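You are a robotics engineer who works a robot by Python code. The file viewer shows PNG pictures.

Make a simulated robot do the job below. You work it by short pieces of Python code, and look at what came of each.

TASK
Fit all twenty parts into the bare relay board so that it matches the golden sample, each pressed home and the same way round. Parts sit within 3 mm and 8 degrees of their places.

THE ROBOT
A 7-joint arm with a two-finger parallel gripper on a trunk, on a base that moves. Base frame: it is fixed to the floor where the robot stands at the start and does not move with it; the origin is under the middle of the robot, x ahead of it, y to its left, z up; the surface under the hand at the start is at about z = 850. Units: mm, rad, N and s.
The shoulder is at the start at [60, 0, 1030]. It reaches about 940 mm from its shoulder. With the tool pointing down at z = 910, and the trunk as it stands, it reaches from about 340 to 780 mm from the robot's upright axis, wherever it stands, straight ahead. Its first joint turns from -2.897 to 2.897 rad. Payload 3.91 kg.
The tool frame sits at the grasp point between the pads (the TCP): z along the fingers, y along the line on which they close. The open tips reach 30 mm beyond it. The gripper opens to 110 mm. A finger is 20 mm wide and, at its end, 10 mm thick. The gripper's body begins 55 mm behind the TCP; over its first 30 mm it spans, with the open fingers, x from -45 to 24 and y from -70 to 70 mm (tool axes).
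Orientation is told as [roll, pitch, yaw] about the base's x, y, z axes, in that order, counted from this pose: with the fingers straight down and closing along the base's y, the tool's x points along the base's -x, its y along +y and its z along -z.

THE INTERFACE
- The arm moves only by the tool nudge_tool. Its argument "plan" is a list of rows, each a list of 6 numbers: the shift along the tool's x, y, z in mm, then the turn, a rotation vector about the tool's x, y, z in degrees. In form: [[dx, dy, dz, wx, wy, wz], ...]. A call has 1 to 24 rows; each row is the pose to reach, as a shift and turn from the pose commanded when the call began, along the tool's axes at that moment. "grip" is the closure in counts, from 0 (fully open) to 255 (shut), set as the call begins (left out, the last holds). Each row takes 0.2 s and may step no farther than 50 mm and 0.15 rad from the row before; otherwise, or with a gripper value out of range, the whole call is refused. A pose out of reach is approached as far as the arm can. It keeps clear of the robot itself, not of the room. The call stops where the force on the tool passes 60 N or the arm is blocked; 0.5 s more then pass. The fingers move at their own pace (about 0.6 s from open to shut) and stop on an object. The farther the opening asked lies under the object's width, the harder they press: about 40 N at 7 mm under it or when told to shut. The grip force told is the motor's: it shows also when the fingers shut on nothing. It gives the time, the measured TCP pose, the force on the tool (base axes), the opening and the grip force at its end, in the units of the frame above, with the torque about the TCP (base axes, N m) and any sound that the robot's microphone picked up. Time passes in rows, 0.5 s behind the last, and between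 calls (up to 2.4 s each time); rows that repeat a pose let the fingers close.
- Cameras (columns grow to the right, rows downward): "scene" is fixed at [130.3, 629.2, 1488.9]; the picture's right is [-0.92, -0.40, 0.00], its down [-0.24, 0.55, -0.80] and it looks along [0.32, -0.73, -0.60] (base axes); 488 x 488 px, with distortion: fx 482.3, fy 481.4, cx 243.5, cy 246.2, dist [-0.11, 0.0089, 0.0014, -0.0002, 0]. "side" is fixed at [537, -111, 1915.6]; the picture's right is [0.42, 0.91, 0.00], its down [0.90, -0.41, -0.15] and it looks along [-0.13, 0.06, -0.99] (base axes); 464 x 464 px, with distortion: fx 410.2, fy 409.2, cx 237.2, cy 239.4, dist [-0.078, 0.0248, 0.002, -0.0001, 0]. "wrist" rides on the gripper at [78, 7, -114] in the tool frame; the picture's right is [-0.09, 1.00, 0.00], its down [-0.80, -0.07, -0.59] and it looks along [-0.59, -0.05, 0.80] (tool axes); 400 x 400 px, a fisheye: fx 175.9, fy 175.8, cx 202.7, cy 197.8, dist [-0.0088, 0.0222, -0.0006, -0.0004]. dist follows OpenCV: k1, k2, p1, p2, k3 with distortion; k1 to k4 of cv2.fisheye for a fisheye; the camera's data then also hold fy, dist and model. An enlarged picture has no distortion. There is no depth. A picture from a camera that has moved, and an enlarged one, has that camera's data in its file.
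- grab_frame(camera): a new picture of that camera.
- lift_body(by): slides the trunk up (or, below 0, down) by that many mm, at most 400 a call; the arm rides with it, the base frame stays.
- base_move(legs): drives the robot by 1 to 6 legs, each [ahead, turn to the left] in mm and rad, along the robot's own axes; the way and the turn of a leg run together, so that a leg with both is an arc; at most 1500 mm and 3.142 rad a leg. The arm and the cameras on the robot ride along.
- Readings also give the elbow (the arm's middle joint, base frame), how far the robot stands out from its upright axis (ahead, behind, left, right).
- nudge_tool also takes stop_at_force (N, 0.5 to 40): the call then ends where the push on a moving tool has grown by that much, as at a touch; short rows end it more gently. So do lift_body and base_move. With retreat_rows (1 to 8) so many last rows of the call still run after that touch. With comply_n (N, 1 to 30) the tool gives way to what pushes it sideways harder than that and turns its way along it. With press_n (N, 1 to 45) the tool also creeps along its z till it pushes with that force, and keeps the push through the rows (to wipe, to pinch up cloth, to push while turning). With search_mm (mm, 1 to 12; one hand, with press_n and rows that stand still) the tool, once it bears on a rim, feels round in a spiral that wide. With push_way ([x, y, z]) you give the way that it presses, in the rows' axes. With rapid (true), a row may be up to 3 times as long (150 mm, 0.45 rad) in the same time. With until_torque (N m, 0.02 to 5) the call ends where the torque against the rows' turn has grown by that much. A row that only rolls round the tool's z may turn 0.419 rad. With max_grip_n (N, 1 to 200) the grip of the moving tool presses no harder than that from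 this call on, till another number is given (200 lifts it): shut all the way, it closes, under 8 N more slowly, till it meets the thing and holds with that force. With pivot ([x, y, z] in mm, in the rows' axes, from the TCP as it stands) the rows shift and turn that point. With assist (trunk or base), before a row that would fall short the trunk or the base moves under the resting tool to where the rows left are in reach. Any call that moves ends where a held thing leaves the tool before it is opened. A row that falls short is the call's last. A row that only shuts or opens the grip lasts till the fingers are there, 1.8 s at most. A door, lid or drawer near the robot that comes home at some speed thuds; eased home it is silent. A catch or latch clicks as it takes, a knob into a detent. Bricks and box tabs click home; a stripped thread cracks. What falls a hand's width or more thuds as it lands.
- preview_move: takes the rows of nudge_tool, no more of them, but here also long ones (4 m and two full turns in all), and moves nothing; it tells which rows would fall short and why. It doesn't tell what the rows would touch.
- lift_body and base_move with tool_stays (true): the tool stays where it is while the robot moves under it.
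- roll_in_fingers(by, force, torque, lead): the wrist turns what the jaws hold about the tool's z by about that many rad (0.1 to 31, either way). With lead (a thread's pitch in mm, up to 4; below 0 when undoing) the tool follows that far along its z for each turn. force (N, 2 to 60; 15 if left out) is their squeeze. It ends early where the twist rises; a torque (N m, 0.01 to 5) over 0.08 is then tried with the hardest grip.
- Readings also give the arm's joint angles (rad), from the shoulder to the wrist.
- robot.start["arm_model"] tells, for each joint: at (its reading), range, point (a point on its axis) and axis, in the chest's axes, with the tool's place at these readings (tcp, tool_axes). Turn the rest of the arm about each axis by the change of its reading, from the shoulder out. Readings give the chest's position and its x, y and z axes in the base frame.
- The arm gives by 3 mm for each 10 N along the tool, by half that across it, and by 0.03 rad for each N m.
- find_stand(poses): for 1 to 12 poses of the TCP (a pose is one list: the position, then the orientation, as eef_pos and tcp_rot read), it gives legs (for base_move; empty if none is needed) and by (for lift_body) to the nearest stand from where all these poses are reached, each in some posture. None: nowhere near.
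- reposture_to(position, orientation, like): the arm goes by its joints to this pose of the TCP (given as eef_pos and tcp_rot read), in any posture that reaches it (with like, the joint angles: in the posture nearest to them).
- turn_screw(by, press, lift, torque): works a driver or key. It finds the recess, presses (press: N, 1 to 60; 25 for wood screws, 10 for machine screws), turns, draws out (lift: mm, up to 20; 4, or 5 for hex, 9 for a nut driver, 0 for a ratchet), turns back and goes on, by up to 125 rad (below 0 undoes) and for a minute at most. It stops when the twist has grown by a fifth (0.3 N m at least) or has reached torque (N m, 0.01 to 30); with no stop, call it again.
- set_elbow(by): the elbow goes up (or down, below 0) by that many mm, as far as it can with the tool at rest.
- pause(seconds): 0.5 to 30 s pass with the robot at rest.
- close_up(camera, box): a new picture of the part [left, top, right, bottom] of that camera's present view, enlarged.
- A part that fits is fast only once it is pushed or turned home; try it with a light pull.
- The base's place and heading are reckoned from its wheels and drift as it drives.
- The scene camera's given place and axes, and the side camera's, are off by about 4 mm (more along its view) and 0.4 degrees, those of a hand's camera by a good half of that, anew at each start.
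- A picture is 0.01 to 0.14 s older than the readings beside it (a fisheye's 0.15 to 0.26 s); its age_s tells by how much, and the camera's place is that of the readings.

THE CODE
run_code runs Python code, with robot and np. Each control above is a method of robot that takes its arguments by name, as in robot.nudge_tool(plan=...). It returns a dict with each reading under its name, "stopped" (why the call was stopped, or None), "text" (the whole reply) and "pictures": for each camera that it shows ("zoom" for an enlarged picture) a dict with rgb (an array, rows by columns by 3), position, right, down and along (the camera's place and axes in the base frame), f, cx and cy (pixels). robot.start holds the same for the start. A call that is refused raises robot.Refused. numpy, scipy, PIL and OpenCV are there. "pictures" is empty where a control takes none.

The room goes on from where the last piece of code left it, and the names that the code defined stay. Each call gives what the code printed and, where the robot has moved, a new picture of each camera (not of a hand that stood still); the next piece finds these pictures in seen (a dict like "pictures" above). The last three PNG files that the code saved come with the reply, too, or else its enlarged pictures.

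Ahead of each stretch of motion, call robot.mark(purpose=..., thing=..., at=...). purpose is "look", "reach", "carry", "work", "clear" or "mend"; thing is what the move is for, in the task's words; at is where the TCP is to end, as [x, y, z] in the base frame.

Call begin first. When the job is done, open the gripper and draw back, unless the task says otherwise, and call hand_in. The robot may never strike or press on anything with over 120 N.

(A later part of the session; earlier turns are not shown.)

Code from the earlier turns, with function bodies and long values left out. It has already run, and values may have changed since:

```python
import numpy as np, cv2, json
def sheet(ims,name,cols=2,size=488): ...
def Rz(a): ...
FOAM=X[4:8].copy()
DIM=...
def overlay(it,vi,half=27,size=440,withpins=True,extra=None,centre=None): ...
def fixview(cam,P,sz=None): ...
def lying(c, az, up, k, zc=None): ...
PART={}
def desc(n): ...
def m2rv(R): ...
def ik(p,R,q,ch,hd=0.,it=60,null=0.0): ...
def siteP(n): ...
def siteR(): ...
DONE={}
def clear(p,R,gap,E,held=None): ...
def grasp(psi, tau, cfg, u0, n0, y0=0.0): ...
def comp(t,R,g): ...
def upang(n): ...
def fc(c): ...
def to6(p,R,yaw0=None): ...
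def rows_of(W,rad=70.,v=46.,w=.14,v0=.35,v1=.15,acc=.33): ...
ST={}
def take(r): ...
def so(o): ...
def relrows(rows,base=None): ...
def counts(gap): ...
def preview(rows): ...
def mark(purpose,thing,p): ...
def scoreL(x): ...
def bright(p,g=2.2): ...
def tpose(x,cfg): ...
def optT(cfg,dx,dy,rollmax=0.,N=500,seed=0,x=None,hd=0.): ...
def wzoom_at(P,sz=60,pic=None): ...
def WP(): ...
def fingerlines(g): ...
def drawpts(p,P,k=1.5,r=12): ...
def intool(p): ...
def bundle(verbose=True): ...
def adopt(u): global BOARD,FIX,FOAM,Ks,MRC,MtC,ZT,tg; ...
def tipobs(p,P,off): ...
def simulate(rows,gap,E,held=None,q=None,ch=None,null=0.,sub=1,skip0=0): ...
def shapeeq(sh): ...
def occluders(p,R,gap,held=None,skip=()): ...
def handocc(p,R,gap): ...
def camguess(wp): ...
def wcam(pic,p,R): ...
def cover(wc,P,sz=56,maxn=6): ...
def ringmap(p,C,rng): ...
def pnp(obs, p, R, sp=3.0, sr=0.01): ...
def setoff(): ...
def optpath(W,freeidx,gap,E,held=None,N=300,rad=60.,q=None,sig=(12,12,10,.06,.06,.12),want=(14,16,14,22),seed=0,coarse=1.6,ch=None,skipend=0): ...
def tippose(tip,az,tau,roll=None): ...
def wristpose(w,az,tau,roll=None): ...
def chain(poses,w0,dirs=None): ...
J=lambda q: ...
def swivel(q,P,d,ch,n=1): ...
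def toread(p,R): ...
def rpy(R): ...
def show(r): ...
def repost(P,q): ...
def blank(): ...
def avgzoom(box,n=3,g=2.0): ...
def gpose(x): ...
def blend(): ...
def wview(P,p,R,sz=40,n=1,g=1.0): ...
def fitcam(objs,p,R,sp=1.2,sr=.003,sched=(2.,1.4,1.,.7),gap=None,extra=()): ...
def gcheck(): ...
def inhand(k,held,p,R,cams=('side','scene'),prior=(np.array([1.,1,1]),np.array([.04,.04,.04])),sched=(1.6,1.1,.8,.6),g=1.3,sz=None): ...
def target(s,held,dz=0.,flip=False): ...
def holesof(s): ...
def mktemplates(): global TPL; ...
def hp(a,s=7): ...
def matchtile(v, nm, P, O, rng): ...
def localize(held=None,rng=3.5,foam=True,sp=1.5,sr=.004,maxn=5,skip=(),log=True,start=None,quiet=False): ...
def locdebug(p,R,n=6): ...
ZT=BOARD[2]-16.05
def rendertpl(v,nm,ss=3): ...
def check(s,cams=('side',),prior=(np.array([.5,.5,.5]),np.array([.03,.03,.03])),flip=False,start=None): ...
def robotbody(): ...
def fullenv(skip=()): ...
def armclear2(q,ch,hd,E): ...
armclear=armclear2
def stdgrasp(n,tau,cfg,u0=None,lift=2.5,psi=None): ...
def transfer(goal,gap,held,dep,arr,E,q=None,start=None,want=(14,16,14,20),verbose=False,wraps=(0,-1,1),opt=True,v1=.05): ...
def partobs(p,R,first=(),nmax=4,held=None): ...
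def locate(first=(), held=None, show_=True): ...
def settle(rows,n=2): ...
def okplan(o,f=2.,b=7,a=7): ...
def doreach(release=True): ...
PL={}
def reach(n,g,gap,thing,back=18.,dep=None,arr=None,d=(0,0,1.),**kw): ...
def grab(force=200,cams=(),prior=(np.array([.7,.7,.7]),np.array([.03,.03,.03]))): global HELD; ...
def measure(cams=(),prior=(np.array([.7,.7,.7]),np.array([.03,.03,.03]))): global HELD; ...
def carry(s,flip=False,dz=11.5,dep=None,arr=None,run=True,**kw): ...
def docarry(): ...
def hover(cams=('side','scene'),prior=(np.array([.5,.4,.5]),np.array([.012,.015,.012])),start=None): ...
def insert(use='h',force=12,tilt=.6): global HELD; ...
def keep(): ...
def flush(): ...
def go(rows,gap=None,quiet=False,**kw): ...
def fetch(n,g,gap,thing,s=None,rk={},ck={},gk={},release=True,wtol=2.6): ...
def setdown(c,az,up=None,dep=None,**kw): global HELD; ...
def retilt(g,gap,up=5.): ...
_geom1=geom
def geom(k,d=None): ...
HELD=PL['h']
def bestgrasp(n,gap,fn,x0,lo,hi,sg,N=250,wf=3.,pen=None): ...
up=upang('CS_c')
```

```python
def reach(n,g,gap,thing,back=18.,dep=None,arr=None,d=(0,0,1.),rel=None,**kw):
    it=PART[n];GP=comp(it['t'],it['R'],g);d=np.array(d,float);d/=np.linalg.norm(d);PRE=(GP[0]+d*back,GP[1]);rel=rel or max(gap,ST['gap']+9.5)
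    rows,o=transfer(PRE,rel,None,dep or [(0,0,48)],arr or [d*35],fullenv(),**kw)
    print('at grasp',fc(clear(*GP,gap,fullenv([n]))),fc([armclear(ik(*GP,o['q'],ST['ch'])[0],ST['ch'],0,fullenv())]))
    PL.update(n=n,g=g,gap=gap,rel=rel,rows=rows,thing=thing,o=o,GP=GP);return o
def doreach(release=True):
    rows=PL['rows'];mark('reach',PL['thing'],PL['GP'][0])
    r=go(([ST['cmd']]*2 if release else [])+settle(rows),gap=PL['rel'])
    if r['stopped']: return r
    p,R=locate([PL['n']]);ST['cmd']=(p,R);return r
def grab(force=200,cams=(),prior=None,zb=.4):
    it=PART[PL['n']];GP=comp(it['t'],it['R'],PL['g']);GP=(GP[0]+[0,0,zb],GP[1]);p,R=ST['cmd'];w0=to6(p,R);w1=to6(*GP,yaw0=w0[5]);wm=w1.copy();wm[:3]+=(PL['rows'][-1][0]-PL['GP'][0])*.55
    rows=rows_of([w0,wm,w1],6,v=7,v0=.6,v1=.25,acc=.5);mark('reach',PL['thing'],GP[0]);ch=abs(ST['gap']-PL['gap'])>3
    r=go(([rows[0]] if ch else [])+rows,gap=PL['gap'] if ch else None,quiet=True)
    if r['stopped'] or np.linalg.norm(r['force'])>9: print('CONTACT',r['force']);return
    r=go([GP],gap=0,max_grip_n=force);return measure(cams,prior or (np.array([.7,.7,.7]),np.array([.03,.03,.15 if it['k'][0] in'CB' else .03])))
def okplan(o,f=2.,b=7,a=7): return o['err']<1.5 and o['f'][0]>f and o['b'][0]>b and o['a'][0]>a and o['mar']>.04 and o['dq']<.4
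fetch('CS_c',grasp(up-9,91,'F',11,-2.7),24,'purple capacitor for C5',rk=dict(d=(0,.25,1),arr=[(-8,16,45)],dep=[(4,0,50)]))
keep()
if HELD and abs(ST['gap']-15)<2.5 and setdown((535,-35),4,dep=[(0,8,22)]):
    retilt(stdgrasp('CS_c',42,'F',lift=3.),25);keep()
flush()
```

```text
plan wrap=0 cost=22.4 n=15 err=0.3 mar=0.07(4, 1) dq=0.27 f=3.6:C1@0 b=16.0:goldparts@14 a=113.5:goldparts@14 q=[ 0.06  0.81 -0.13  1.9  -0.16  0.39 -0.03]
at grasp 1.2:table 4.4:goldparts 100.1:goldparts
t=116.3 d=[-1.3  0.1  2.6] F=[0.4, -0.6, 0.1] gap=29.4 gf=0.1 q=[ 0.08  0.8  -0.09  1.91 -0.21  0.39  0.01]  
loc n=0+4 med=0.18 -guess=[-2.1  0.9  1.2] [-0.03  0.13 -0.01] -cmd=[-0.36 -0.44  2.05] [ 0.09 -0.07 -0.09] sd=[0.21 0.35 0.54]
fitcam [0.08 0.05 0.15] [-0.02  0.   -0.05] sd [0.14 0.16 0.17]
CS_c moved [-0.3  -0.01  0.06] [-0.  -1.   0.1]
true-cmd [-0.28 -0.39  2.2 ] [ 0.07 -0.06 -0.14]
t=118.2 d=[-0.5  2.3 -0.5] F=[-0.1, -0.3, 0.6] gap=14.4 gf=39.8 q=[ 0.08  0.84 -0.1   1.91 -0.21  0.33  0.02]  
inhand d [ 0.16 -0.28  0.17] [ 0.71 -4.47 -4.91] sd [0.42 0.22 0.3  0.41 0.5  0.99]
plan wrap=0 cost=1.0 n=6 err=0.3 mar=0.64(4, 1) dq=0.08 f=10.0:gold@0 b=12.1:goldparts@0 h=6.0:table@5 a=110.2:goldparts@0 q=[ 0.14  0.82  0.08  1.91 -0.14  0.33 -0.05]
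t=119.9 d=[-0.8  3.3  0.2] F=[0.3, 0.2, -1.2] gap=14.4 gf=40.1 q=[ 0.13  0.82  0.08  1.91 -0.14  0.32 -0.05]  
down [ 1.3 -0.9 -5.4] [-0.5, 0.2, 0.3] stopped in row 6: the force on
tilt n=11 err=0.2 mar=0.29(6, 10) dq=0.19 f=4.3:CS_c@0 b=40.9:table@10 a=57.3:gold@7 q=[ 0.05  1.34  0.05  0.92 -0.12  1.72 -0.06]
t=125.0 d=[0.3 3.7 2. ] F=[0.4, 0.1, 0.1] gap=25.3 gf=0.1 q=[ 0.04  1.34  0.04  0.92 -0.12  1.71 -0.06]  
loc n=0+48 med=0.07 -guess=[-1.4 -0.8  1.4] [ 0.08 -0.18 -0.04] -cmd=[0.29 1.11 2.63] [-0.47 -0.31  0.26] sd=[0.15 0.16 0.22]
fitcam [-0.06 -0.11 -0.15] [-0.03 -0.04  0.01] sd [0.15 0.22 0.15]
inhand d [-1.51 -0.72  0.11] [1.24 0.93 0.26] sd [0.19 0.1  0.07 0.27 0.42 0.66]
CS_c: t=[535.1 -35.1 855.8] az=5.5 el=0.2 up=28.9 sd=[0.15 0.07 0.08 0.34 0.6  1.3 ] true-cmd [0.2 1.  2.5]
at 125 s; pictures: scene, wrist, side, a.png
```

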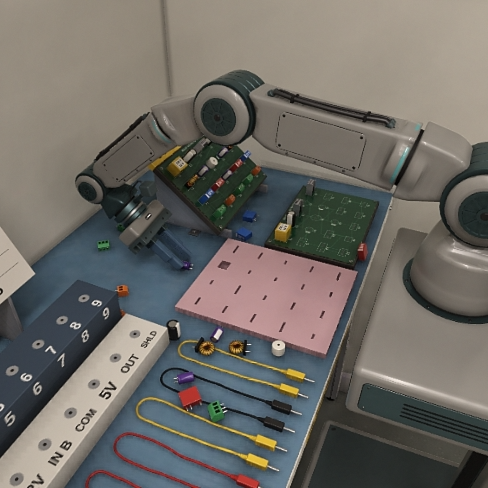

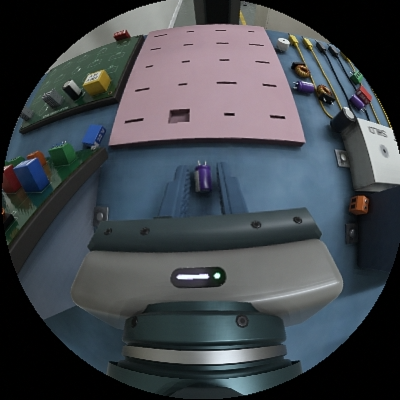

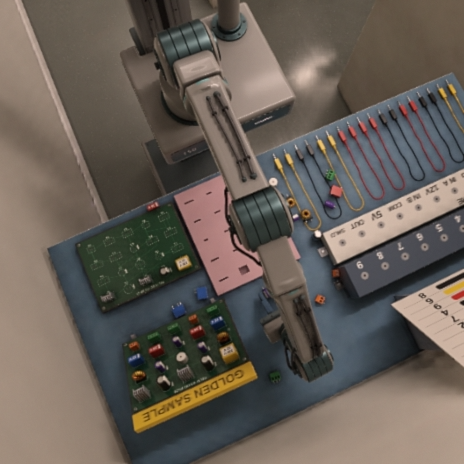

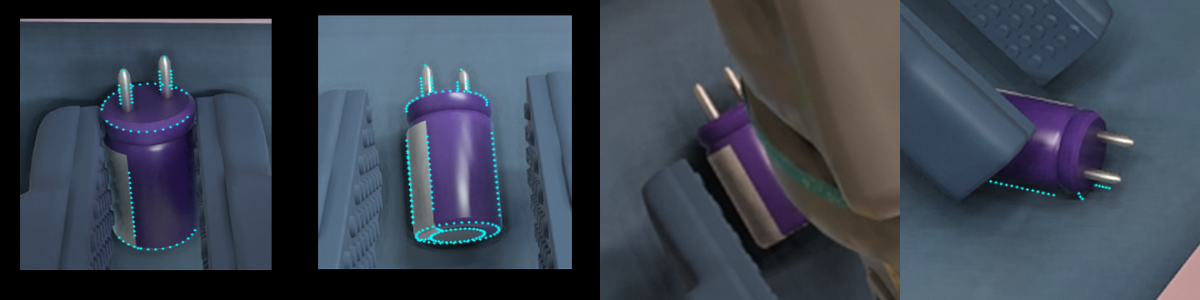

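```python
def refit_lying(n,p,R):
    it=PART[n];k=it['k'];a=(DIM[k]['r']-.3 if k[0]=='C' else DIM[k]['a']/2);z=it['R'][:,2];t0,R0_=lying(it['t'][:2],np.degrees(np.arctan2(z[1],z[0])),upang(n) if k[0]=='C' else (0 if abs(upang(n))<90 else 180),k,ZT+a)
    pr=np.array([.3,3,3.]) if k[0]!='C' else np.array([1.2,1.2,3.]);sr=np.array([.06,.005,.005]) if k[0]!='C' else np.array([.03,.03,.4]);it['gone']=True
    h,j=inhand(k,(k,R.T@(t0-p),R.T@R0_),p,R,prior=(pr,sr),sched=(3.5,2.5,1.6,1.1,.7));it['t'],it['R'],it['gone']=j['t'],j['R'],False;print(desc(n)[:60],'true-cmd',(p-ST['cmd'][0]).round(1));return j
def retilt(g,gap,up=5.):
    it=PART[PL['n']];GP=comp(it['t'],it['R'],g);PRE=(GP[0]+[0,0,up],GP[1]);w0=to6(*ST['cmd']);w1=to6(*PRE,yaw0=w0[5]);wm=w0+(w1-w0)*.25;wm[2]=max(w0[2],w1[2])+2
    rows=rows_of([w0,wm,w1],20,v0=.15,v1=.06,acc=.25);o=simulate(rows,gap,fullenv());print('tilt',so(o))
    if not okplan(o,1.): print('NOT RUN');return
    PL.update(g=g,gap=gap,rows=rows,GP=GP);mark('reach',PL['thing'],GP[0]);r=go([ST['cmd']]*2+settle(rows),gap=gap)
    if r['stopped']: return
    p,R=blend();p,R=localize(None,start=(p,R),rng=3.5,maxn=3);sd=np.maximum(ST['locsd']*1.5,.15);it['unsure']=True;ob=partobs(p,R,nmax=3);it['unsure']=False
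    if ob and sd.max()>.3: p,R=fitcam([o[:3] for o in ob],p,R,sp=np.minimum(sd*1.3,1.5),sr=.002,sched=(2.5,1.6,1.1,.7))
    j=refit_lying(PL['n'],p,R);ST['true']=ST['cmd']=(p,R);sheet([overlay(j,i,28,330) for i in range(3)],'a.png',3,330);return True
j=refit_lying('CS_c',*ST['true']);sheet([overlay(j,i,28,330) for i in(0,2)],'a.png',2,330);keep()
if abs(PART['CS_c']['t'][2]-857.2)<.9:
    PL['g']=stdgrasp('CS_c',42,'F',lift=2.6);j=grab();keep()
    if j is not None and abs(ST['gap']-15)<2.5: carry('C5');keep()
flush()
```

```text
inhand d [-0.47 -0.29  0.28] [-0.42  1.13  0.18] sd [0.09 0.05 0.05 0.22 0.35 0.63]
CS_c: t=[535.4 -35.1 856.6] az=5.7 el=1.2 up=28.8 sd=[0.15 0 true-cmd [0. 0. 0.]
t=127.1 d=[-0.6  2.6 -0.9] F=[3.0, 1.0, 2.9] gap=14.2 gf=40.1 q=[ 0.04  1.34  0.04  0.93 -0.13  1.69 -0.08]  
inhand d [-0.67 -0.34 -0.13] [ 0.71 -0.42 -4.33] sd [0.39 0.24 0.14 0.34 0.43 0.85]
plan wrap=0 cost=8.0 n=26 err=0.2 mar=0.31(6, 1) dq=0.10 f=12.8:table@0 b=35.7:U1@25 h=4.0:board@25 a=64.5:gold@3 q=[-0.17  1.11 -0.82  2.01  0.16  0.66  1.97]
at home 2.8:board 24.2:U1 98.4:goldparts
t=133.5 d=[-1.2 -1.1 -1.6] F=[-0.2, 1.0, -0.8] gap=14.2 gf=39.8 q=[-0.17  1.12 -0.83  2.    0.17  0.66  1.95]  
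loc n=76+2 med=0.21 -guess=[-1.4 -1.1 -0.1] [ 0.    0.04 -0.02] -cmd=[-2.27 -0.   -1.6 ] [ 0.33  0.21 -0.25] sd=[0.03 0.02 0.02]
inhand d [ 0.18 -0.22 -0.06] [-0.55 -0.38  0.46] sd [0.32 0.19 0.11 0.27 0.37 0.52]
inhand d [1.09 0.64 0.41] [-0.72  1.15 -0.05] sd [0.14 0.09 0.05 0.23 0.33 0.49]
wrist pins - site [-2.25  0.02  2.84] [-0.22 -0.16  0.21]
all pins - site [-1.3   0.57  3.26] [-0.94  0.99  0.15]
at 134 s; pictures: scene, wrist, side, a.png
```

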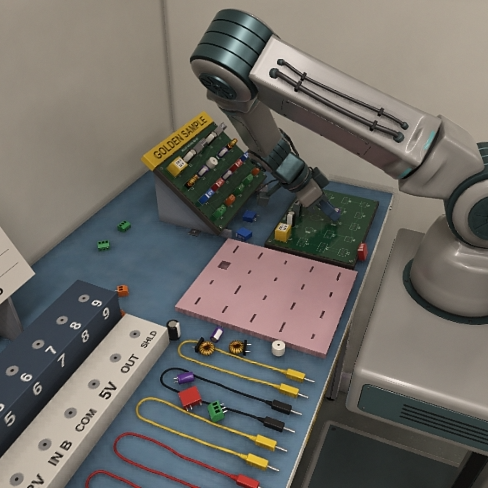

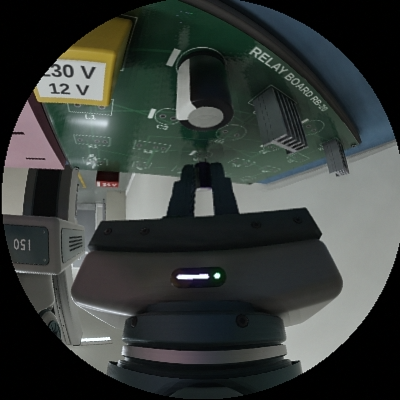

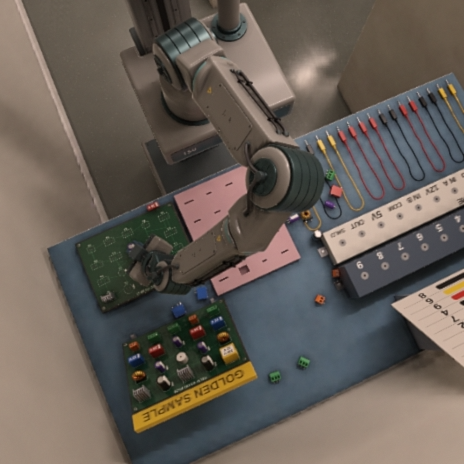

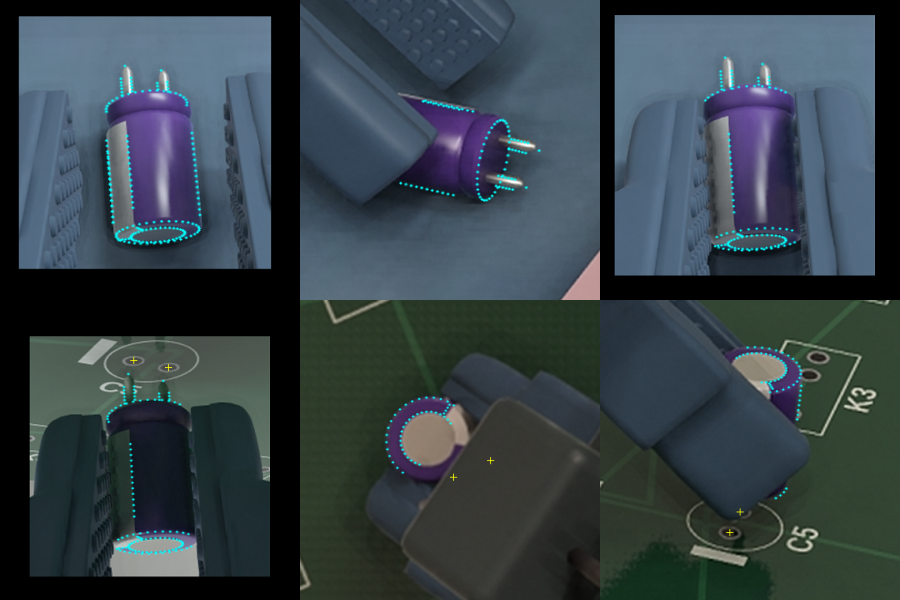

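```python
r=insert();keep()
if 'C5' in DONE:
    fetch('X3_c',stdgrasp('X3_c',42,'F',lift=2.6),34,'green terminal for X4','X4')
else: flush()
```

```text
t 135.8 stopped stopped in row 9: the force on the tool changed by as much a | heard None | F [-2.2, -1.3, -1.9] | est offset [-1.2  1.9  4.4] gap 14.2
inhand d [0.23 0.15 0.03] [ 0.33 -0.63 -0.26] sd [0.17 0.11 0.05 0.29 0.36 0.63]
part - site [-0.4   0.14  4.86] [ 0.18 -0.26  0.01]
NOT SEATED
at 136 s; pictures: scene, wrist, side, a.png
```

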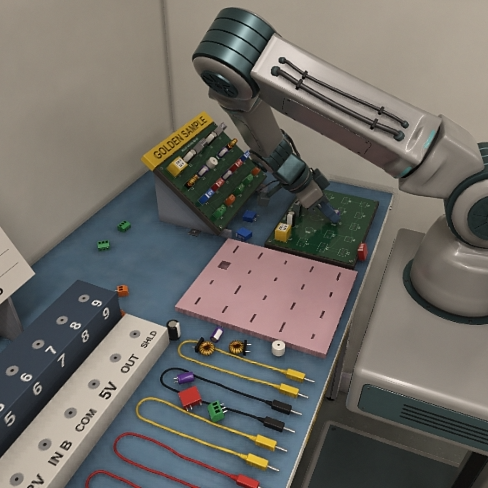

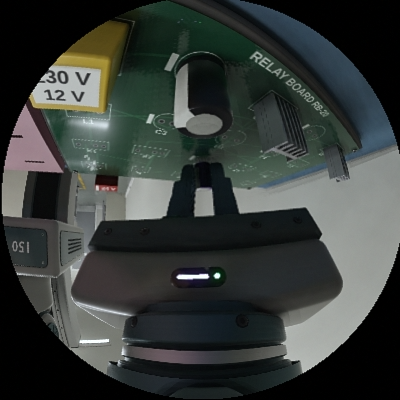

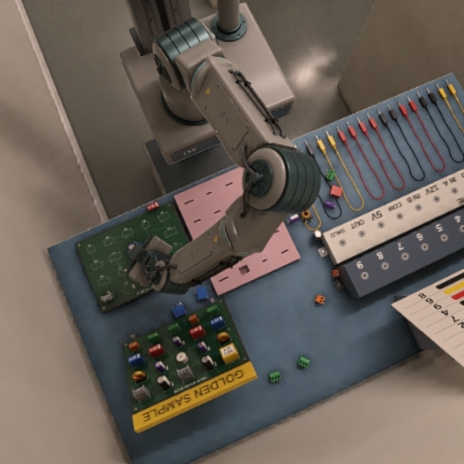

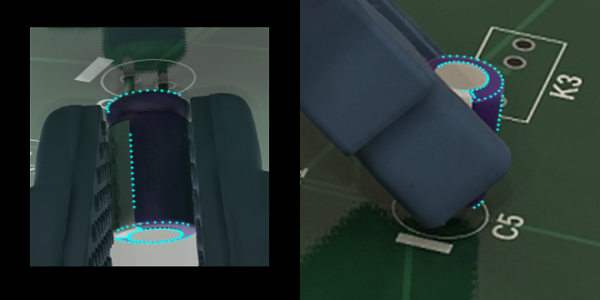

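```python
pt,Rt=localize(HELD,rng=2,start=ST['true']);print(r['wrist_torque'])
v=wview(siteP('C5')+[0,0,2],pt,Rt,20,3,1.8)
h2,it=inhand('CS',HELD,pt,Rt,prior=(np.array([.6,.6,.5]),np.array([.02,.02,.04])));print(it['t']-siteP('C5'),np.degrees(m2rv(it['R']@siteR().T)))
print(fc(clear(pt,Rt,15,fullenv())))
sheet([v['rgb'],bright(fixview('scene',siteP('C5'),24),1.5)],'a.png',2,500)
```

```text
loc n=63+2 med=0.16 -guess=[-1.4 -0.7 -0. ] [-0.1   0.14 -0.09] -cmd=[-0.47  0.18  0.03] [-0.19  0.38  0.28] sd=[0.03 0.02 0.02]
[-0.03, 0.03, 0.08]
inhand d [0.24 0.15 0.04] [ 0.27 -0.51 -0.37] sd [0.16 0.1  0.05 0.27 0.36 0.67]
[-0.382  0.138  4.902] [ 0.084 -0.135 -0.092]
7.6:board 29.4:U1
at 136 s; pictures: a.png
```

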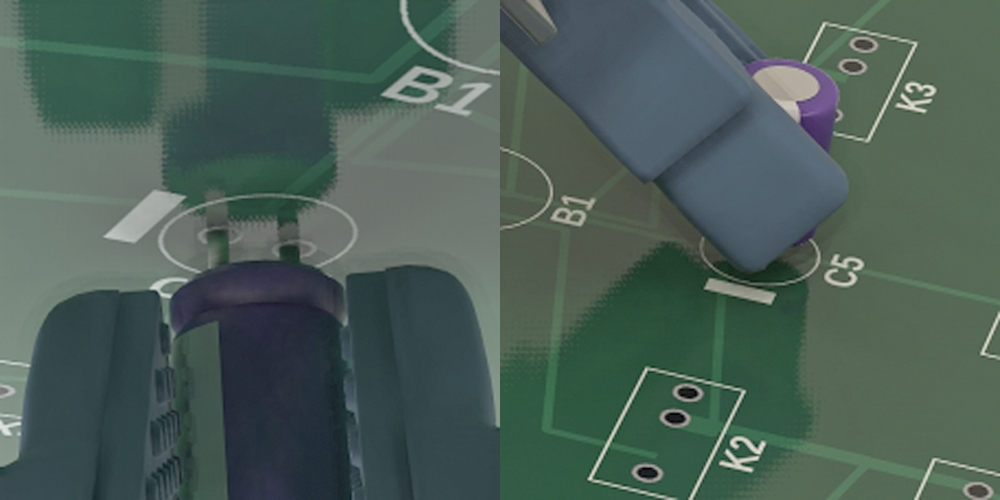

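```python
def seatcheck(r,est):
    global HELD
    s=PL['s'];fl=PL['flip'];h=HELD
    print('t',r['clock'],(r['stopped'] or '')[:18],'| heard',r.get('heard'),'| F',r['force'],'gap',r['finger_gap'])
    pt,Rt=localize(h,rng=3,start=est,maxn=3,quiet=True);Rs=siteR()@(Rz(np.pi) if fl else np.eye(3))
    h2,it=inhand(h[0],h,pt,Rt,cams=('scene',),prior=(np.array([.5,.5,.5]),np.array([.02,.02,.02])));e=it['t']-siteP(s);print('part - site',e.round(2),np.degrees(m2rv(it['R']@Rs.T)).round(2))
    sheet([overlay(it,i,28,330,withpins=False) for i in range(2)],'a.png',2,330)
    ok=bool(r.get('heard')) and 'snap' in r['heard'] and e[2]<1.6;ST['true']=(pt,Rt)
    if ok: DONE[s]=True;HELD=None
    print('OK' if ok else 'NOT SEATED');return e
def presson(force=22,side=(0,0),depth=12):
    p,R=ST['cmd'];m0=ST['meas'][0];pt,Rt=ST['true'];rows=[(p+[side[0],side[1],-d],R) for d in np.arange(1.5,depth+.1,1.5)]
    mark('work',PL['thing'],target(PL['s'],HELD,0,PL['flip'])[0]);r=robot.nudge_tool(plan=relrows(rows),stop_at_force=force);take(r)
    e=seatcheck(r,(pt+ST['meas'][0]-m0,Rt))
    ST['cmd']=(np.r_[rows[-1][0][:2],ST['true'][0][2]-max(0,r['force'][2])*.22],R) if r['stopped'] else rows[-1];return r
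r=presson(22,(-.35,-.35),12)
```

```text
t 137.6  | heard snap | F [-2.0, -0.8, 10.8] gap 14.2
inhand d [ 0.32  0.3  -0.01] [ 0.48 -0.64 -0.38] sd [0.19 0.17 0.05 0.42 0.42 0.76]
part - site [-0.22  0.09 -0.02] [ 0.05 -0.03 -0.11]
OK
at 138 s; pictures: scene, wrist, side, a.png
```

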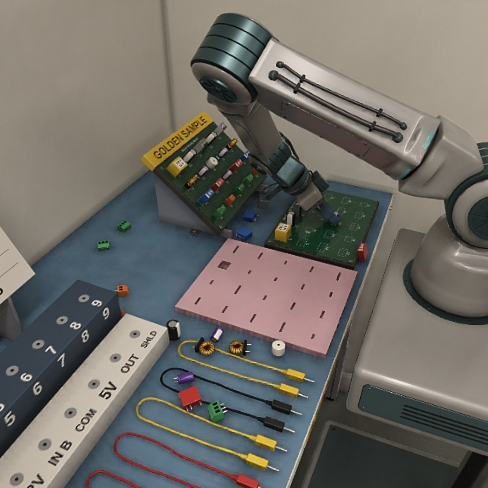

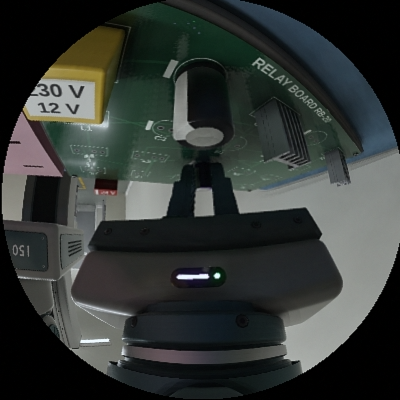

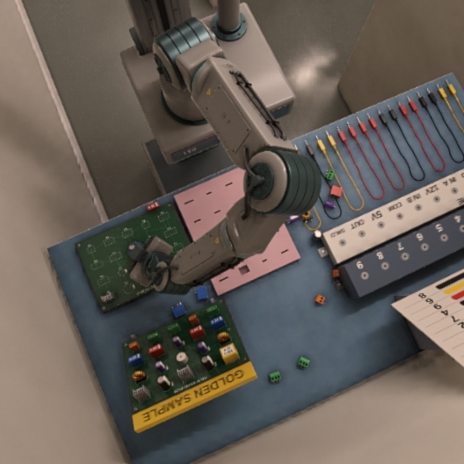

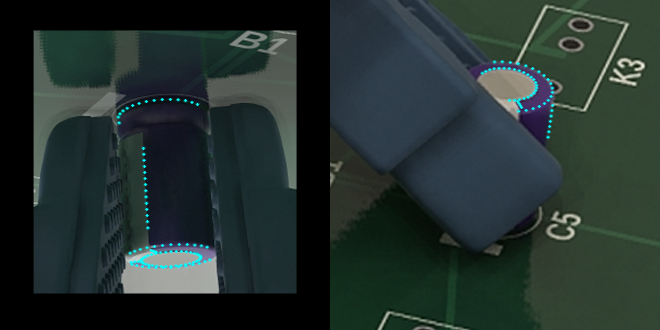

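```python
def unload():
    if ST['r']['force'][2]>4:
        p,R=ST['cmd'];mark('clear',PL['thing'],ST['true'][0]);go([(np.r_[p[:2],ST['true'][0][2]-.3],R)],quiet=True)
def insert(use='h',force=19):
    global HELD
    s=PL['s'];fl=PL['flip'];h=PL[use] if isinstance(use,str) else use;HELD=h;ST['cmd']=PL['true'];dz0=(comp(*PL['true'],h[1:])[0]-siteP(s))[2]
    rows=[target(s,h,dz,fl) for dz in[max(dz0-.5,10.3),9.8,8.6,7.2,5.6,3.8,1.8,-.2,-2.2,-4.2,-6.2,-8.2,-10.2,-12.2]];mark('work',PL['thing'],target(s,h,0,fl)[0]);m0=ST['meas'][0];c0=ST['cmd'][0]
    r=robot.nudge_tool(plan=relrows(rows),stop_at_force=force);take(r);seatcheck(r,(c0+ST['meas'][0]-m0,rows[-1][1]))
    ST['cmd']=(np.r_[rows[-1][0][:2],ST['true'][0][2]-max(0,r['force'][2])*.22],rows[-1][1]) if r['stopped'] else rows[-1]
    if s in DONE: unload()
    return r
unload()
fetch('X3_c',stdgrasp('X3_c',42,'F',lift=2.6),34,'green terminal for X4','X4')
```

```text
plan wrap=0 cost=53.8 n=26 err=0.2 mar=0.23(4, 10) dq=0.27 f=8.1:X3_c@25 b=-6.9:gold@23 a=40.2:goldparts@25 q=[ 0.35  1.05  0.27  1.66  0.2  -0.39  2.71]
at grasp 2.4:table 9.4:gold 34.5:goldparts
PLAN NOT OK
at 138 s; pictures: scene, wrist, side
```

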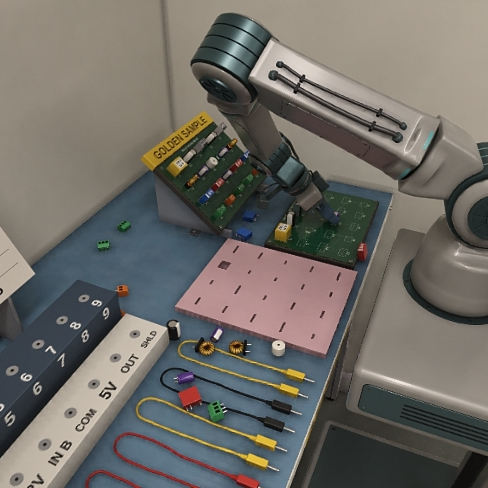

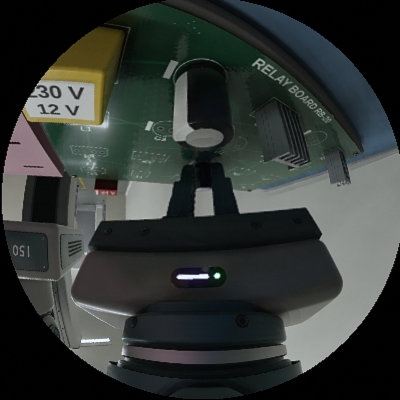

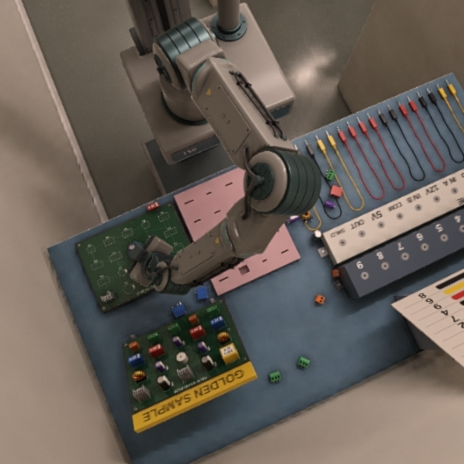

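```python
g=stdgrasp('X3_c',42,'F',lift=2.6);GP=comp(PART['X3_c']['t'],PART['X3_c']['R'],g)
for off in((0,0,0),(0,0,15),(-8,0,15),(4,0,15),(0,15,17),(0,25,20),(0,35,40)): print(off,fc(clear(GP[0]+off,GP[1],34,fullenv())))
for tau in(38,46,50): 
    g=stdgrasp('X3_c',tau,'F',lift=2.6);GP=comp(PART['X3_c']['t'],PART['X3_c']['R'],g);print(tau,[fc(clear(GP[0]+[0,0,z],GP[1],34,fullenv())) for z in(0,15)])
blank()
```

```text
(0, 0, 0) 2.4:table 9.4:gold
(0, 0, 15) 5.9:X3_c 2.7:gold
(-8, 0, 15) 7.3:X3_c -2.4:gold
(4, 0, 15) 5.6:X3_c 5.3:gold
(0, 15, 17) 5.6:X3_c 7.8:gold
(0, 25, 20) 8.6:X3_c 17.7:gold
(0, 35, 40) 28.6:X3_c 26.3:gold
38 ['2.4:table 9.9:gold', '5.9:X3_c 2.7:gold']
46 ['2.4:table 8.8:gold', '5.9:X3_c 3.5:gold']
50 ['2.4:table 7.9:gold', '5.9:X3_c 4.9:gold']
at 138 s; pictures: none, as the robot has not moved
```

```python
fetch('X3_c',stdgrasp('X3_c',42,'F',lift=2.6),34,'green terminal for X4','X4',rk=dict(d=(.72,0,1),back=21.,arr=[(3,28,4),(0,60,50)]),ck=dict(dep=[(9,3,12),(12,32,20),(0,60,65)]))
```

```text
plan wrap=0 cost=5.6 n=20 err=0.2 mar=0.34(4, 6) dq=0.26 f=6.5:X3_c@18 b=8.8:gold@18 a=38.3:goldparts@19 q=[ 0.52  1.13  0.52  1.61  0.48 -0.43  2.24]
at grasp 2.4:table 9.4:gold 37.4:gold
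t=144.3 d=[-0.1  2.9  3.6] F=[0.3, -0.1, -0.3] gap=34.5 gf=0.1 q=[ 0.5   1.11  0.5   1.62  0.46 -0.42  2.28]  
no landmarks; blend [735.9 -99.9 898.3]
fitcam [-0.69  0.07  0.22] [0.01 0.   0.  ] sd [0.23 0.19 0.57]
X3_c moved [ 0.08 -0.01  0.16] [-0.1 -0.7 -0.1]
true-cmd [-0.39  1.18  2.1 ] [-0.09  0.02  0.07]
t=146.4 d=[2.  2.3 1.5] F=[-0.5, 0.1, -0.5] gap=23.4 gf=40.3 q=[ 0.53  1.15  0.53  1.64  0.4  -0.47  2.3 ]  
inhand d [0.74 0.52 0.79] [0.23 1.52 0.37] sd [0.44 0.04 0.12 0.22 0.51 0.47]
plan wrap=1 cost=9.8 n=31 err=0.2 mar=0.21(4, 24) dq=0.16 f=10.9:table@0 b=11.5:gold@0 h=4.0:board@30 a=40.6:gold@0 q=[ 2.47  1.52  1.19  2.29 -1.59  0.5  -0.28]
at home 1.5:board 60.0:None 108.1:wallR
t=153.7 d=[ 4.4 -1.   0.6] F=[0.3, 0.0, -0.6] gap=23.4 gf=40.3 q=[ 2.44  1.49  1.18  2.28 -1.57  0.48 -0.29]  
loc n=63+20 med=0.21 -guess=[-1.9  1.1  0.1] [-0.14  0.   -0.03] -cmd=[ 2.61 -0.8   0.25] [0.11 0.11 0.06] sd=[0.06 0.03 0.03]
inhand d [ 0.21 -0.19 -0.  ] [-0.07 -0.52  0.11] sd [0.35 0.04 0.11 0.21 0.42 0.4 ]
inhand d [-0.17  0.    0.15] [-0.11 -1.08 -0.13] sd [0.08 0.03 0.04 0.17 0.26 0.23]
wrist pins - site [ 2.81 -0.9   4.7 ] [ 0.03 -0.41  0.18]
all pins - site [ 2.78 -0.91  4.85] [-0.07 -1.5   0.05]
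at 154 s; pictures: scene, wrist, side, a.png
```

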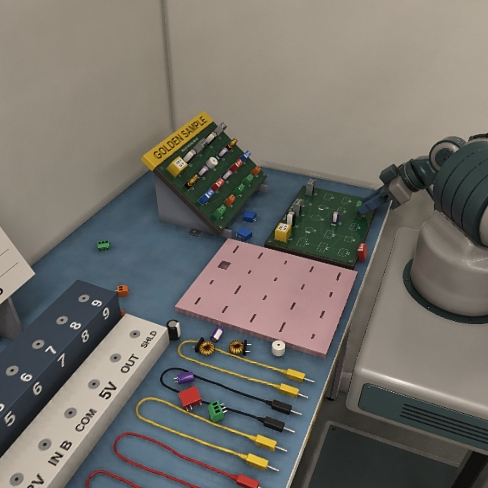

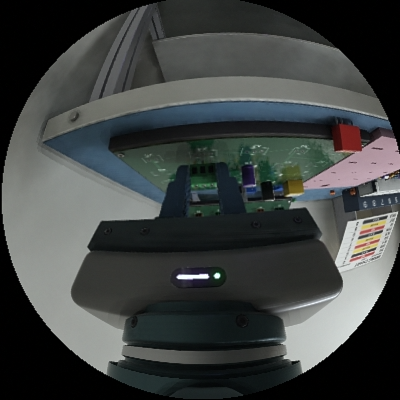

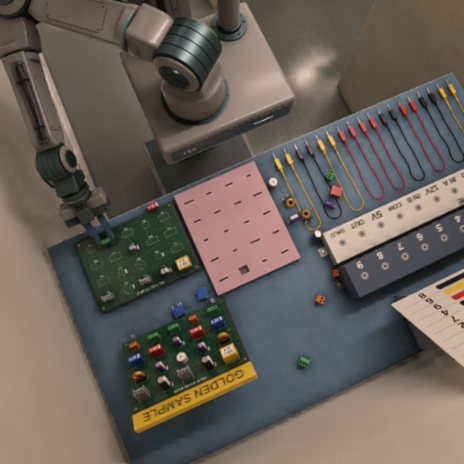

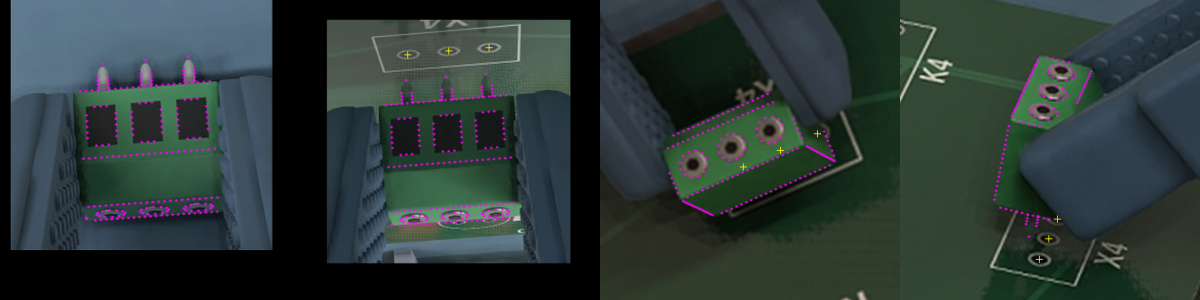

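```python
r=insert();keep()
if 'X4' in DONE:
    g=grasp(0,93,'F',10,-2.6);o=reach('KB_a',g,38,'blue relay for K4',d=(-.25,0,1),verbose=True)
flush()
```

```text
t 156.9 stopped in row 13: | heard snap | F [1.4, 1.0, -2.6] gap 23.4
inhand d [-0.05 -0.05 -0.18] [-0.08  0.51 -0.22] sd [0.14 0.08 0.04 0.27 0.42 0.42]
part - site [-0.38 -0.07  0.22] [ 0.04  0.01 -0.23]
OK
[(np.float64(3.2), 0, 25, 0), (np.float64(3.5), 0, 70, 0), (np.float64(3.5), 0, 50, 70), (np.float64(4.2), 0, 130, 0), (np.float64(4.8), 0, None, 0), (np.float64(8.1), 0, 50, -70)]
plan wrap=0 cost=3.1 n=12 err=0.2 mar=0.23(4, 3) dq=0.21 f=6.4:X4@0 b=25.0:goldparts@11 a=98.9:wallR@7 q=[ 1.32  1.29  1.15  1.82 -1.4   1.05  0.37]
at grasp 3.1:table 15.4:goldparts 105.5:wallR
at 157 s; pictures: scene, wrist, side, a.png
```

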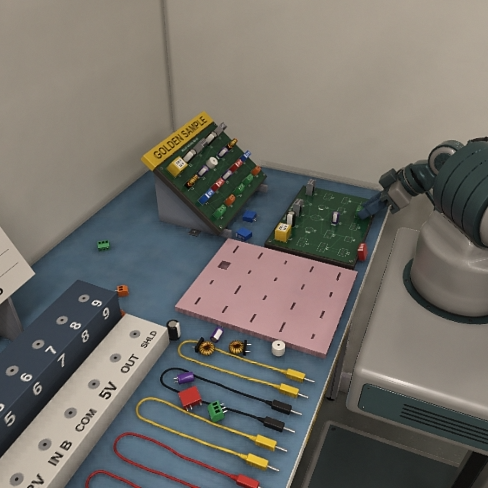

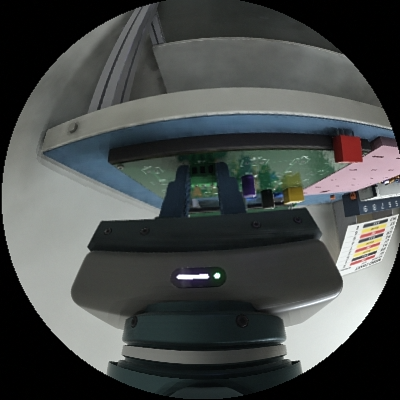

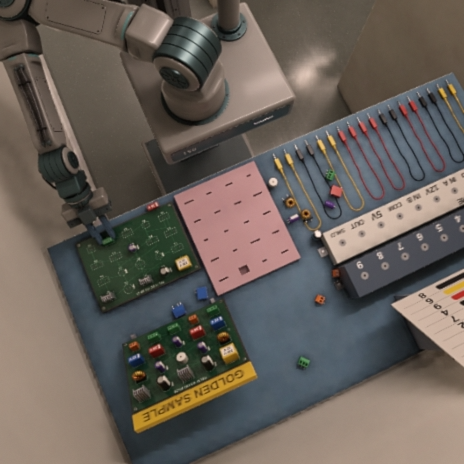

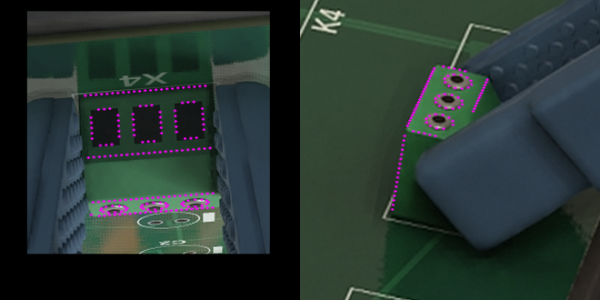

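```python
src=open('lib7.py').read().replace("return c+len(rows)*.35+150*max(0,.2-mar),qq","return c+len(rows)*.35+150*max(0,.2-mar)+8*max(0,abs(qq[2])-.6)**2,qq").replace("if opt and c>n*.35+2.5:","if opt and c>n*.35+4:")
i0=src.index('def transfer');i1=src.index('def partobs');exec(src[i0:i1])
SURF=[ZT]
_lying0=lying
def lying(c,az,up,k,zc=None):
    t,R=_lying0(c,az,up,k,zc)
    if 214<c[0]<503 and -151<c[1]<85: t[2]+=FOAM[2]-ZT
    return t,R
fetch('KB_a',grasp(0,93,'F',10,-2.6),38,'blue relay for K4',rk=dict(d=(-.25,0,1)))
keep()
if HELD and abs(ST['gap']-28)<2.5 and setdown((432,-62),0,dep=[(-12,0,35)]):
    retilt(stdgrasp('KB_a',42,'F',lift=2.6),38);keep()
flush()
```

```text
plan wrap=0 cost=5.6 n=12 err=0.2 mar=0.23(4, 3) dq=0.21 f=6.4:X4@0 b=25.0:goldparts@11 a=98.9:wallR@7 q=[ 1.32  1.29  1.15  1.82 -1.4   1.05  0.37]
at grasp 3.1:table 15.4:goldparts 105.5:wallR
t=161.2 d=[0.4 0.5 0.8] F=[-0.6, -0.6, 0.6] gap=38.5 gf=0.0 q=[ 1.31  1.29  1.15  1.83 -1.4   1.05  0.37]  
loc n=11+4 med=0.26 -guess=[-1.9 -0.6  2.6] [ 0.09  0.03 -0.  ] -cmd=[-0.24 -0.18  2.46] [-0.05 -0.05 -0.17] sd=[0.12 0.09 0.23]
fitcam [-0.02 -0.   -0.01] [-0.01 -0.    0.03] sd [0.16 0.13 0.32]
KB_a moved [ 0.09 -0.03 -0.42] [-0.   0.9 -0.3]
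true-cmd [-0.27 -0.18  2.45] [-0.07 -0.05 -0.14]
t=163.1 d=[ 1.6  1.5 -1. ] F=[0.5, 0.5, -0.1] gap=28.0 gf=40.4 q=[ 1.28  1.33  1.12  1.78 -1.42  1.06  0.37]  
inhand d [ 0.85 -0.27 -0.25] [-0.26  0.2  -0.09] sd [0.34 0.05 0.21 0.66 0.33 1.08]
plan wrap=0 cost=4.4 n=10 err=0.2 mar=0.35(4, 8) dq=0.14 f=8.1:foam@9 b=18.2:goldparts@0 h=6.0:foam@9 a=105.5:wallR@1 q=[ 1.08  1.21  1.14  2.21 -1.57  0.99  1.06]
t=165.5 d=[-1.   2.9 -3.4] F=[-1.0, 0.3, 0.7] gap=27.7 gf=39.5 q=[ 1.07  1.22  1.14  2.22 -1.58  1.    1.07]  
down [ 0.4 -0.8 -2.1] [0.0, 0.6, 0.4] stopped in row 6: the force on
tilt n=10 err=0.0 mar=0.26(6, 9) dq=0.12 f=4.1:foam@0 b=31.9:gold@9 a=32.0:gold@9 q=[ 0.72  1.43  1.03  1.48 -0.87  1.75  0.58]
t=170.9 d=[-1.5  1.8  3. ] F=[0.1, 0.8, 0.9] gap=37.9 gf=0.0 q=[ 0.72  1.43  1.04  1.49 -0.87  1.74  0.59]  
loc n=65+28 med=0.18 -guess=[-1.  -0.1 -1.1] [ 0.01  0.1  -0.03] -cmd=[-1.45  1.01  1.24] [-0.06 -0.    0.03] sd=[0.05 0.07 0.09]
inhand d [-0.01 -1.   -2.97] [ 0.47 -0.03  0.11] sd [0.06 0.04 0.04 0.13 0.2  0.2 ]
KB_a: t=[429.  -61.  867.6] az=0.5 el=-0.0 up=-0.1 sd=[0.1   true-cmd [-1.5  1.   1.2]
at 171 s; pictures: scene, wrist, side, a.png
```

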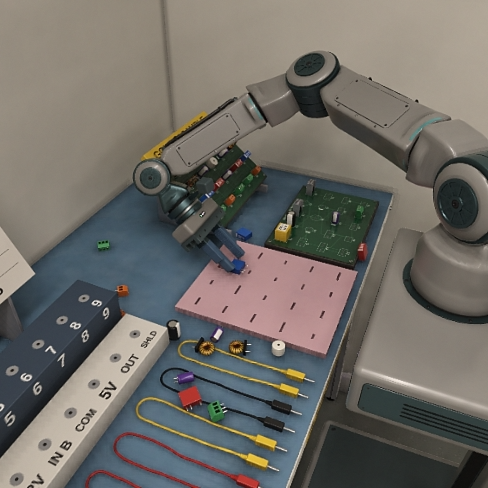

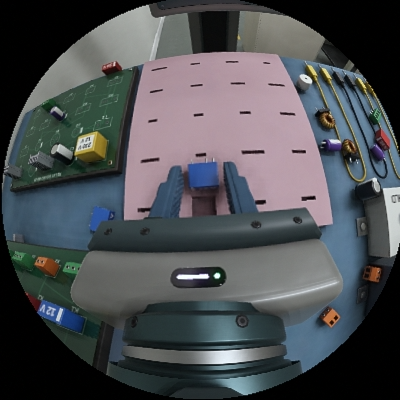

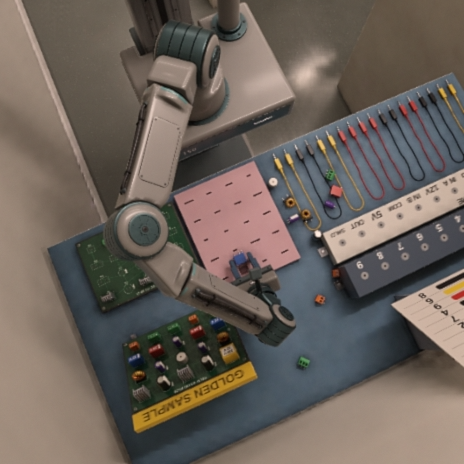

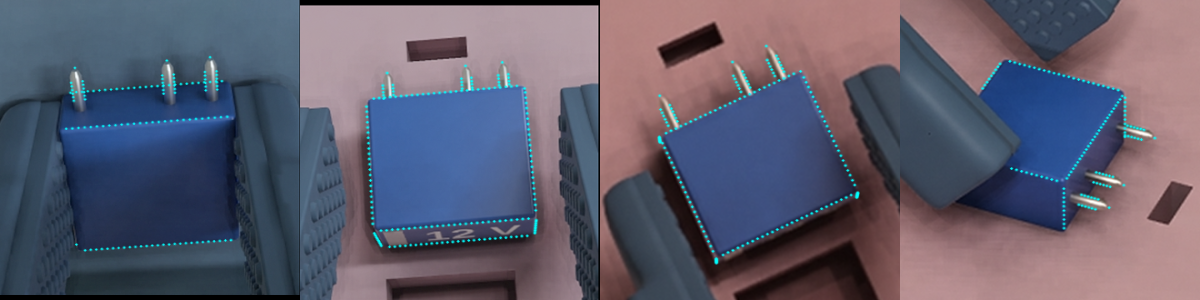

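```python
import inspect,os
print(os.getcwd(), os.listdir('.'))
blank()
```

```text
/workdir/runs/start0 ['now.json', '.link', 'lib3.py', '.new', 'a.png', 'lib4.py', '.mark', 'c.png', '.shown', 'lib6.py', 'lib2.py', 'printed.txt', 'lib5.py', 'lib7.py', 'pics', 'lib1.py', 'b.png']
at 171 s; pictures: none, as the robot has not moved
```

```python
import types
names=[k for k,v in globals().items() if isinstance(v,types.FunctionType)]
print(names)
tot=0
for fn in names:
    try:
        s=inspect.getsource(globals()[fn]);tot+=len(s)
    except Exception as e:
        print(fn,'ERR')
print(tot)
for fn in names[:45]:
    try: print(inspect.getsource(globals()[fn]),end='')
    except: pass
blank()
```

```text
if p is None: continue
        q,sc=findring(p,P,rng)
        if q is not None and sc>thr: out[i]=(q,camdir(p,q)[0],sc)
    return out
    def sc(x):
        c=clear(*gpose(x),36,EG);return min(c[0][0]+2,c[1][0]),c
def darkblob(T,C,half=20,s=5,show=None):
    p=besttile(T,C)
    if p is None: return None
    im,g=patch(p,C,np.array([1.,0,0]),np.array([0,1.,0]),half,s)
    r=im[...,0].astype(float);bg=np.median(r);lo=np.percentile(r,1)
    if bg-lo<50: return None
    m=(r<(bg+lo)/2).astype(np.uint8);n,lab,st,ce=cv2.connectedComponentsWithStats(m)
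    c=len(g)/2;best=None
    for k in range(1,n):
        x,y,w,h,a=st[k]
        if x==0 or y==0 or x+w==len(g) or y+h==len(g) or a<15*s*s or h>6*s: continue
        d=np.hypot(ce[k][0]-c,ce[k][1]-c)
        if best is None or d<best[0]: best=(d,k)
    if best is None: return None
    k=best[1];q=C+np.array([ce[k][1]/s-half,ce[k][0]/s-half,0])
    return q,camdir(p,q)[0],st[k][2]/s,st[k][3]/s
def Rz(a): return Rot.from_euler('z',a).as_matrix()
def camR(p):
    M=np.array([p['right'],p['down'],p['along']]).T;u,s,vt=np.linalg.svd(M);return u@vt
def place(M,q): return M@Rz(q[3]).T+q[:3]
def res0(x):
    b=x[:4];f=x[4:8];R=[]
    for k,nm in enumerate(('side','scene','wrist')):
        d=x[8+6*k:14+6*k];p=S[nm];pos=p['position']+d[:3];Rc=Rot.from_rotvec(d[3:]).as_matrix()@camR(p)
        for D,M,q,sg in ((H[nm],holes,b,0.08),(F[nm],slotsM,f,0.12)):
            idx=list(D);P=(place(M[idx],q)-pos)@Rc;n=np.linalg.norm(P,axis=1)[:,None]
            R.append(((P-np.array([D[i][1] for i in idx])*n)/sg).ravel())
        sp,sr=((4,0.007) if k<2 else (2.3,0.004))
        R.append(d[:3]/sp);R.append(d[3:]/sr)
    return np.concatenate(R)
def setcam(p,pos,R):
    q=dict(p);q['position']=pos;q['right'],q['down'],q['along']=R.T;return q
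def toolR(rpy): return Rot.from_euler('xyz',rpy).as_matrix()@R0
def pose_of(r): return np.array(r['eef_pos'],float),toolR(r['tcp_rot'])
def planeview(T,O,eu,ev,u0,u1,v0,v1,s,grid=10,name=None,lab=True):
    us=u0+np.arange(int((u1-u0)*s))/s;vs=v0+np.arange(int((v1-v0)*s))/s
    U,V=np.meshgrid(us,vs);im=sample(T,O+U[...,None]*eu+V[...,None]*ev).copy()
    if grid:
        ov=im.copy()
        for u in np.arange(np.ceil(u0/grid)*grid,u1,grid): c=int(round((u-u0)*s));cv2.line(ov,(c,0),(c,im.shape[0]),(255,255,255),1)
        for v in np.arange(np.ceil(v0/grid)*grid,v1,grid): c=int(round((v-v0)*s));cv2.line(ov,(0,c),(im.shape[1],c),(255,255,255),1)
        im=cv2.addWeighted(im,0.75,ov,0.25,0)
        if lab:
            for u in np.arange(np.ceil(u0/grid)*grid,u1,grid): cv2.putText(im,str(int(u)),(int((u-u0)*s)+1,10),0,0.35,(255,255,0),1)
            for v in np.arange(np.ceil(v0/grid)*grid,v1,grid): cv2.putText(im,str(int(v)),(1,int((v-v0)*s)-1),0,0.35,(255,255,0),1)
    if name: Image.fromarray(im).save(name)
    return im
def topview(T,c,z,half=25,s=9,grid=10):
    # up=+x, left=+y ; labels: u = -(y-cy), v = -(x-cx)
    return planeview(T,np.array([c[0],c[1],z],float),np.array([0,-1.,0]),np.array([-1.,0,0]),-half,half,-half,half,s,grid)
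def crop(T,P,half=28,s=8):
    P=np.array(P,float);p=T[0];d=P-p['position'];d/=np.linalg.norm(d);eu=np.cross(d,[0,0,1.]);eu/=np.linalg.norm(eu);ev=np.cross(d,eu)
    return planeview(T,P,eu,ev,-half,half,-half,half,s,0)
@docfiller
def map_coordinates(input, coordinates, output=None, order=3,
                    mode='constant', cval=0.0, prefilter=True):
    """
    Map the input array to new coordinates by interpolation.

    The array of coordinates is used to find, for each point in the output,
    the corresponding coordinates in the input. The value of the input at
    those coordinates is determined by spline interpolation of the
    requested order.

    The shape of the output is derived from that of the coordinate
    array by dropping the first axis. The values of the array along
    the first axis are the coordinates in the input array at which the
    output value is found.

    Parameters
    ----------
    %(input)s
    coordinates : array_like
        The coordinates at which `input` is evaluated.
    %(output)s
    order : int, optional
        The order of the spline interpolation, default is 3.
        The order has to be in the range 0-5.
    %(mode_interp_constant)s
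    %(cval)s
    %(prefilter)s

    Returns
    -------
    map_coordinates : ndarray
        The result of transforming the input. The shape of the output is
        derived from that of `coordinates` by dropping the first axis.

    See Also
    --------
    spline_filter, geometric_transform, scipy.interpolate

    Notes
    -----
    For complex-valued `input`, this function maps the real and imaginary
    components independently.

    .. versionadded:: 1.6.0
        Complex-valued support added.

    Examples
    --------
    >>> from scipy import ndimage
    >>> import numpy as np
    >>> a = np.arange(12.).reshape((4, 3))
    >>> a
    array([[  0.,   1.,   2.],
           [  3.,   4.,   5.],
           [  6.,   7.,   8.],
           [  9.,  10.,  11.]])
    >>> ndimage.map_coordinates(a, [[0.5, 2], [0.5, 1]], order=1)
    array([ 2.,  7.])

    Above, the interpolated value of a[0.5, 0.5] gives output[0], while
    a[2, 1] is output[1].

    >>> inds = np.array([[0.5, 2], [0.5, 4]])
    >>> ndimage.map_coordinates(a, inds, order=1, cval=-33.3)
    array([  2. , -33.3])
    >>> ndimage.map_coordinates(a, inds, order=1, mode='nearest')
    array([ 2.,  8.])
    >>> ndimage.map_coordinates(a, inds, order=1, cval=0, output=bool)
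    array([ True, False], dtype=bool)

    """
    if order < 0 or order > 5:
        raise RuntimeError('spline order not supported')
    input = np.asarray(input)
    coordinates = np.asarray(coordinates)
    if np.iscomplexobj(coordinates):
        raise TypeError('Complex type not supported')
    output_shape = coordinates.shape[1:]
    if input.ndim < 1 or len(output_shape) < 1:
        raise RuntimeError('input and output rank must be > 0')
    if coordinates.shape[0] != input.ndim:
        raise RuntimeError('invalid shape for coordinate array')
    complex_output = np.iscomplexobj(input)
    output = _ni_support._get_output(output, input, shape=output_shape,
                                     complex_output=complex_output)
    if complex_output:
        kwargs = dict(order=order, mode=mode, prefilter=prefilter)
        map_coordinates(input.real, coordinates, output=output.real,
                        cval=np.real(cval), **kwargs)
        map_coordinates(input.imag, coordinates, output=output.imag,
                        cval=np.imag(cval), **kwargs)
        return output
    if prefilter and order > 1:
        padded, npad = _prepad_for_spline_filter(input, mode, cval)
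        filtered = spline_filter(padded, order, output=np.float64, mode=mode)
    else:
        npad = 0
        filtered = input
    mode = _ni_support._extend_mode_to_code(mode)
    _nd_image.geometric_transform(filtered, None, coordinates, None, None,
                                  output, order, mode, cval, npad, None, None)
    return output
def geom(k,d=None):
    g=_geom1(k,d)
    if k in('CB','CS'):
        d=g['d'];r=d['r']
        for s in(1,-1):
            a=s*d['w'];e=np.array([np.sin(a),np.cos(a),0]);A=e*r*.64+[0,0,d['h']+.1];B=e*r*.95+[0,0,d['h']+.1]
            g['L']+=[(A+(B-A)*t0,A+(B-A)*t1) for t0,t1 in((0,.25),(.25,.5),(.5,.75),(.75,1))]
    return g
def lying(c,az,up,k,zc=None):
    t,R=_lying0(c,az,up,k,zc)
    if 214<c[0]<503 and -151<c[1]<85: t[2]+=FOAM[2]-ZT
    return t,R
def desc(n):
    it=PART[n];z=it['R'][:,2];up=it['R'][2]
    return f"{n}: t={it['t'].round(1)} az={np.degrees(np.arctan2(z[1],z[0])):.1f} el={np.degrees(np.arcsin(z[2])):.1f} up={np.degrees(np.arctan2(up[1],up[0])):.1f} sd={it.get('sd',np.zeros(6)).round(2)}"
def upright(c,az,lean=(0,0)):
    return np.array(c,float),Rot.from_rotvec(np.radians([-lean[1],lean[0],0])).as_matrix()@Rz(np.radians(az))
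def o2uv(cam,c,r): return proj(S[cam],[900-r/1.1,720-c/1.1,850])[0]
at 171 s; pictures: none, as the robot has not moved
```

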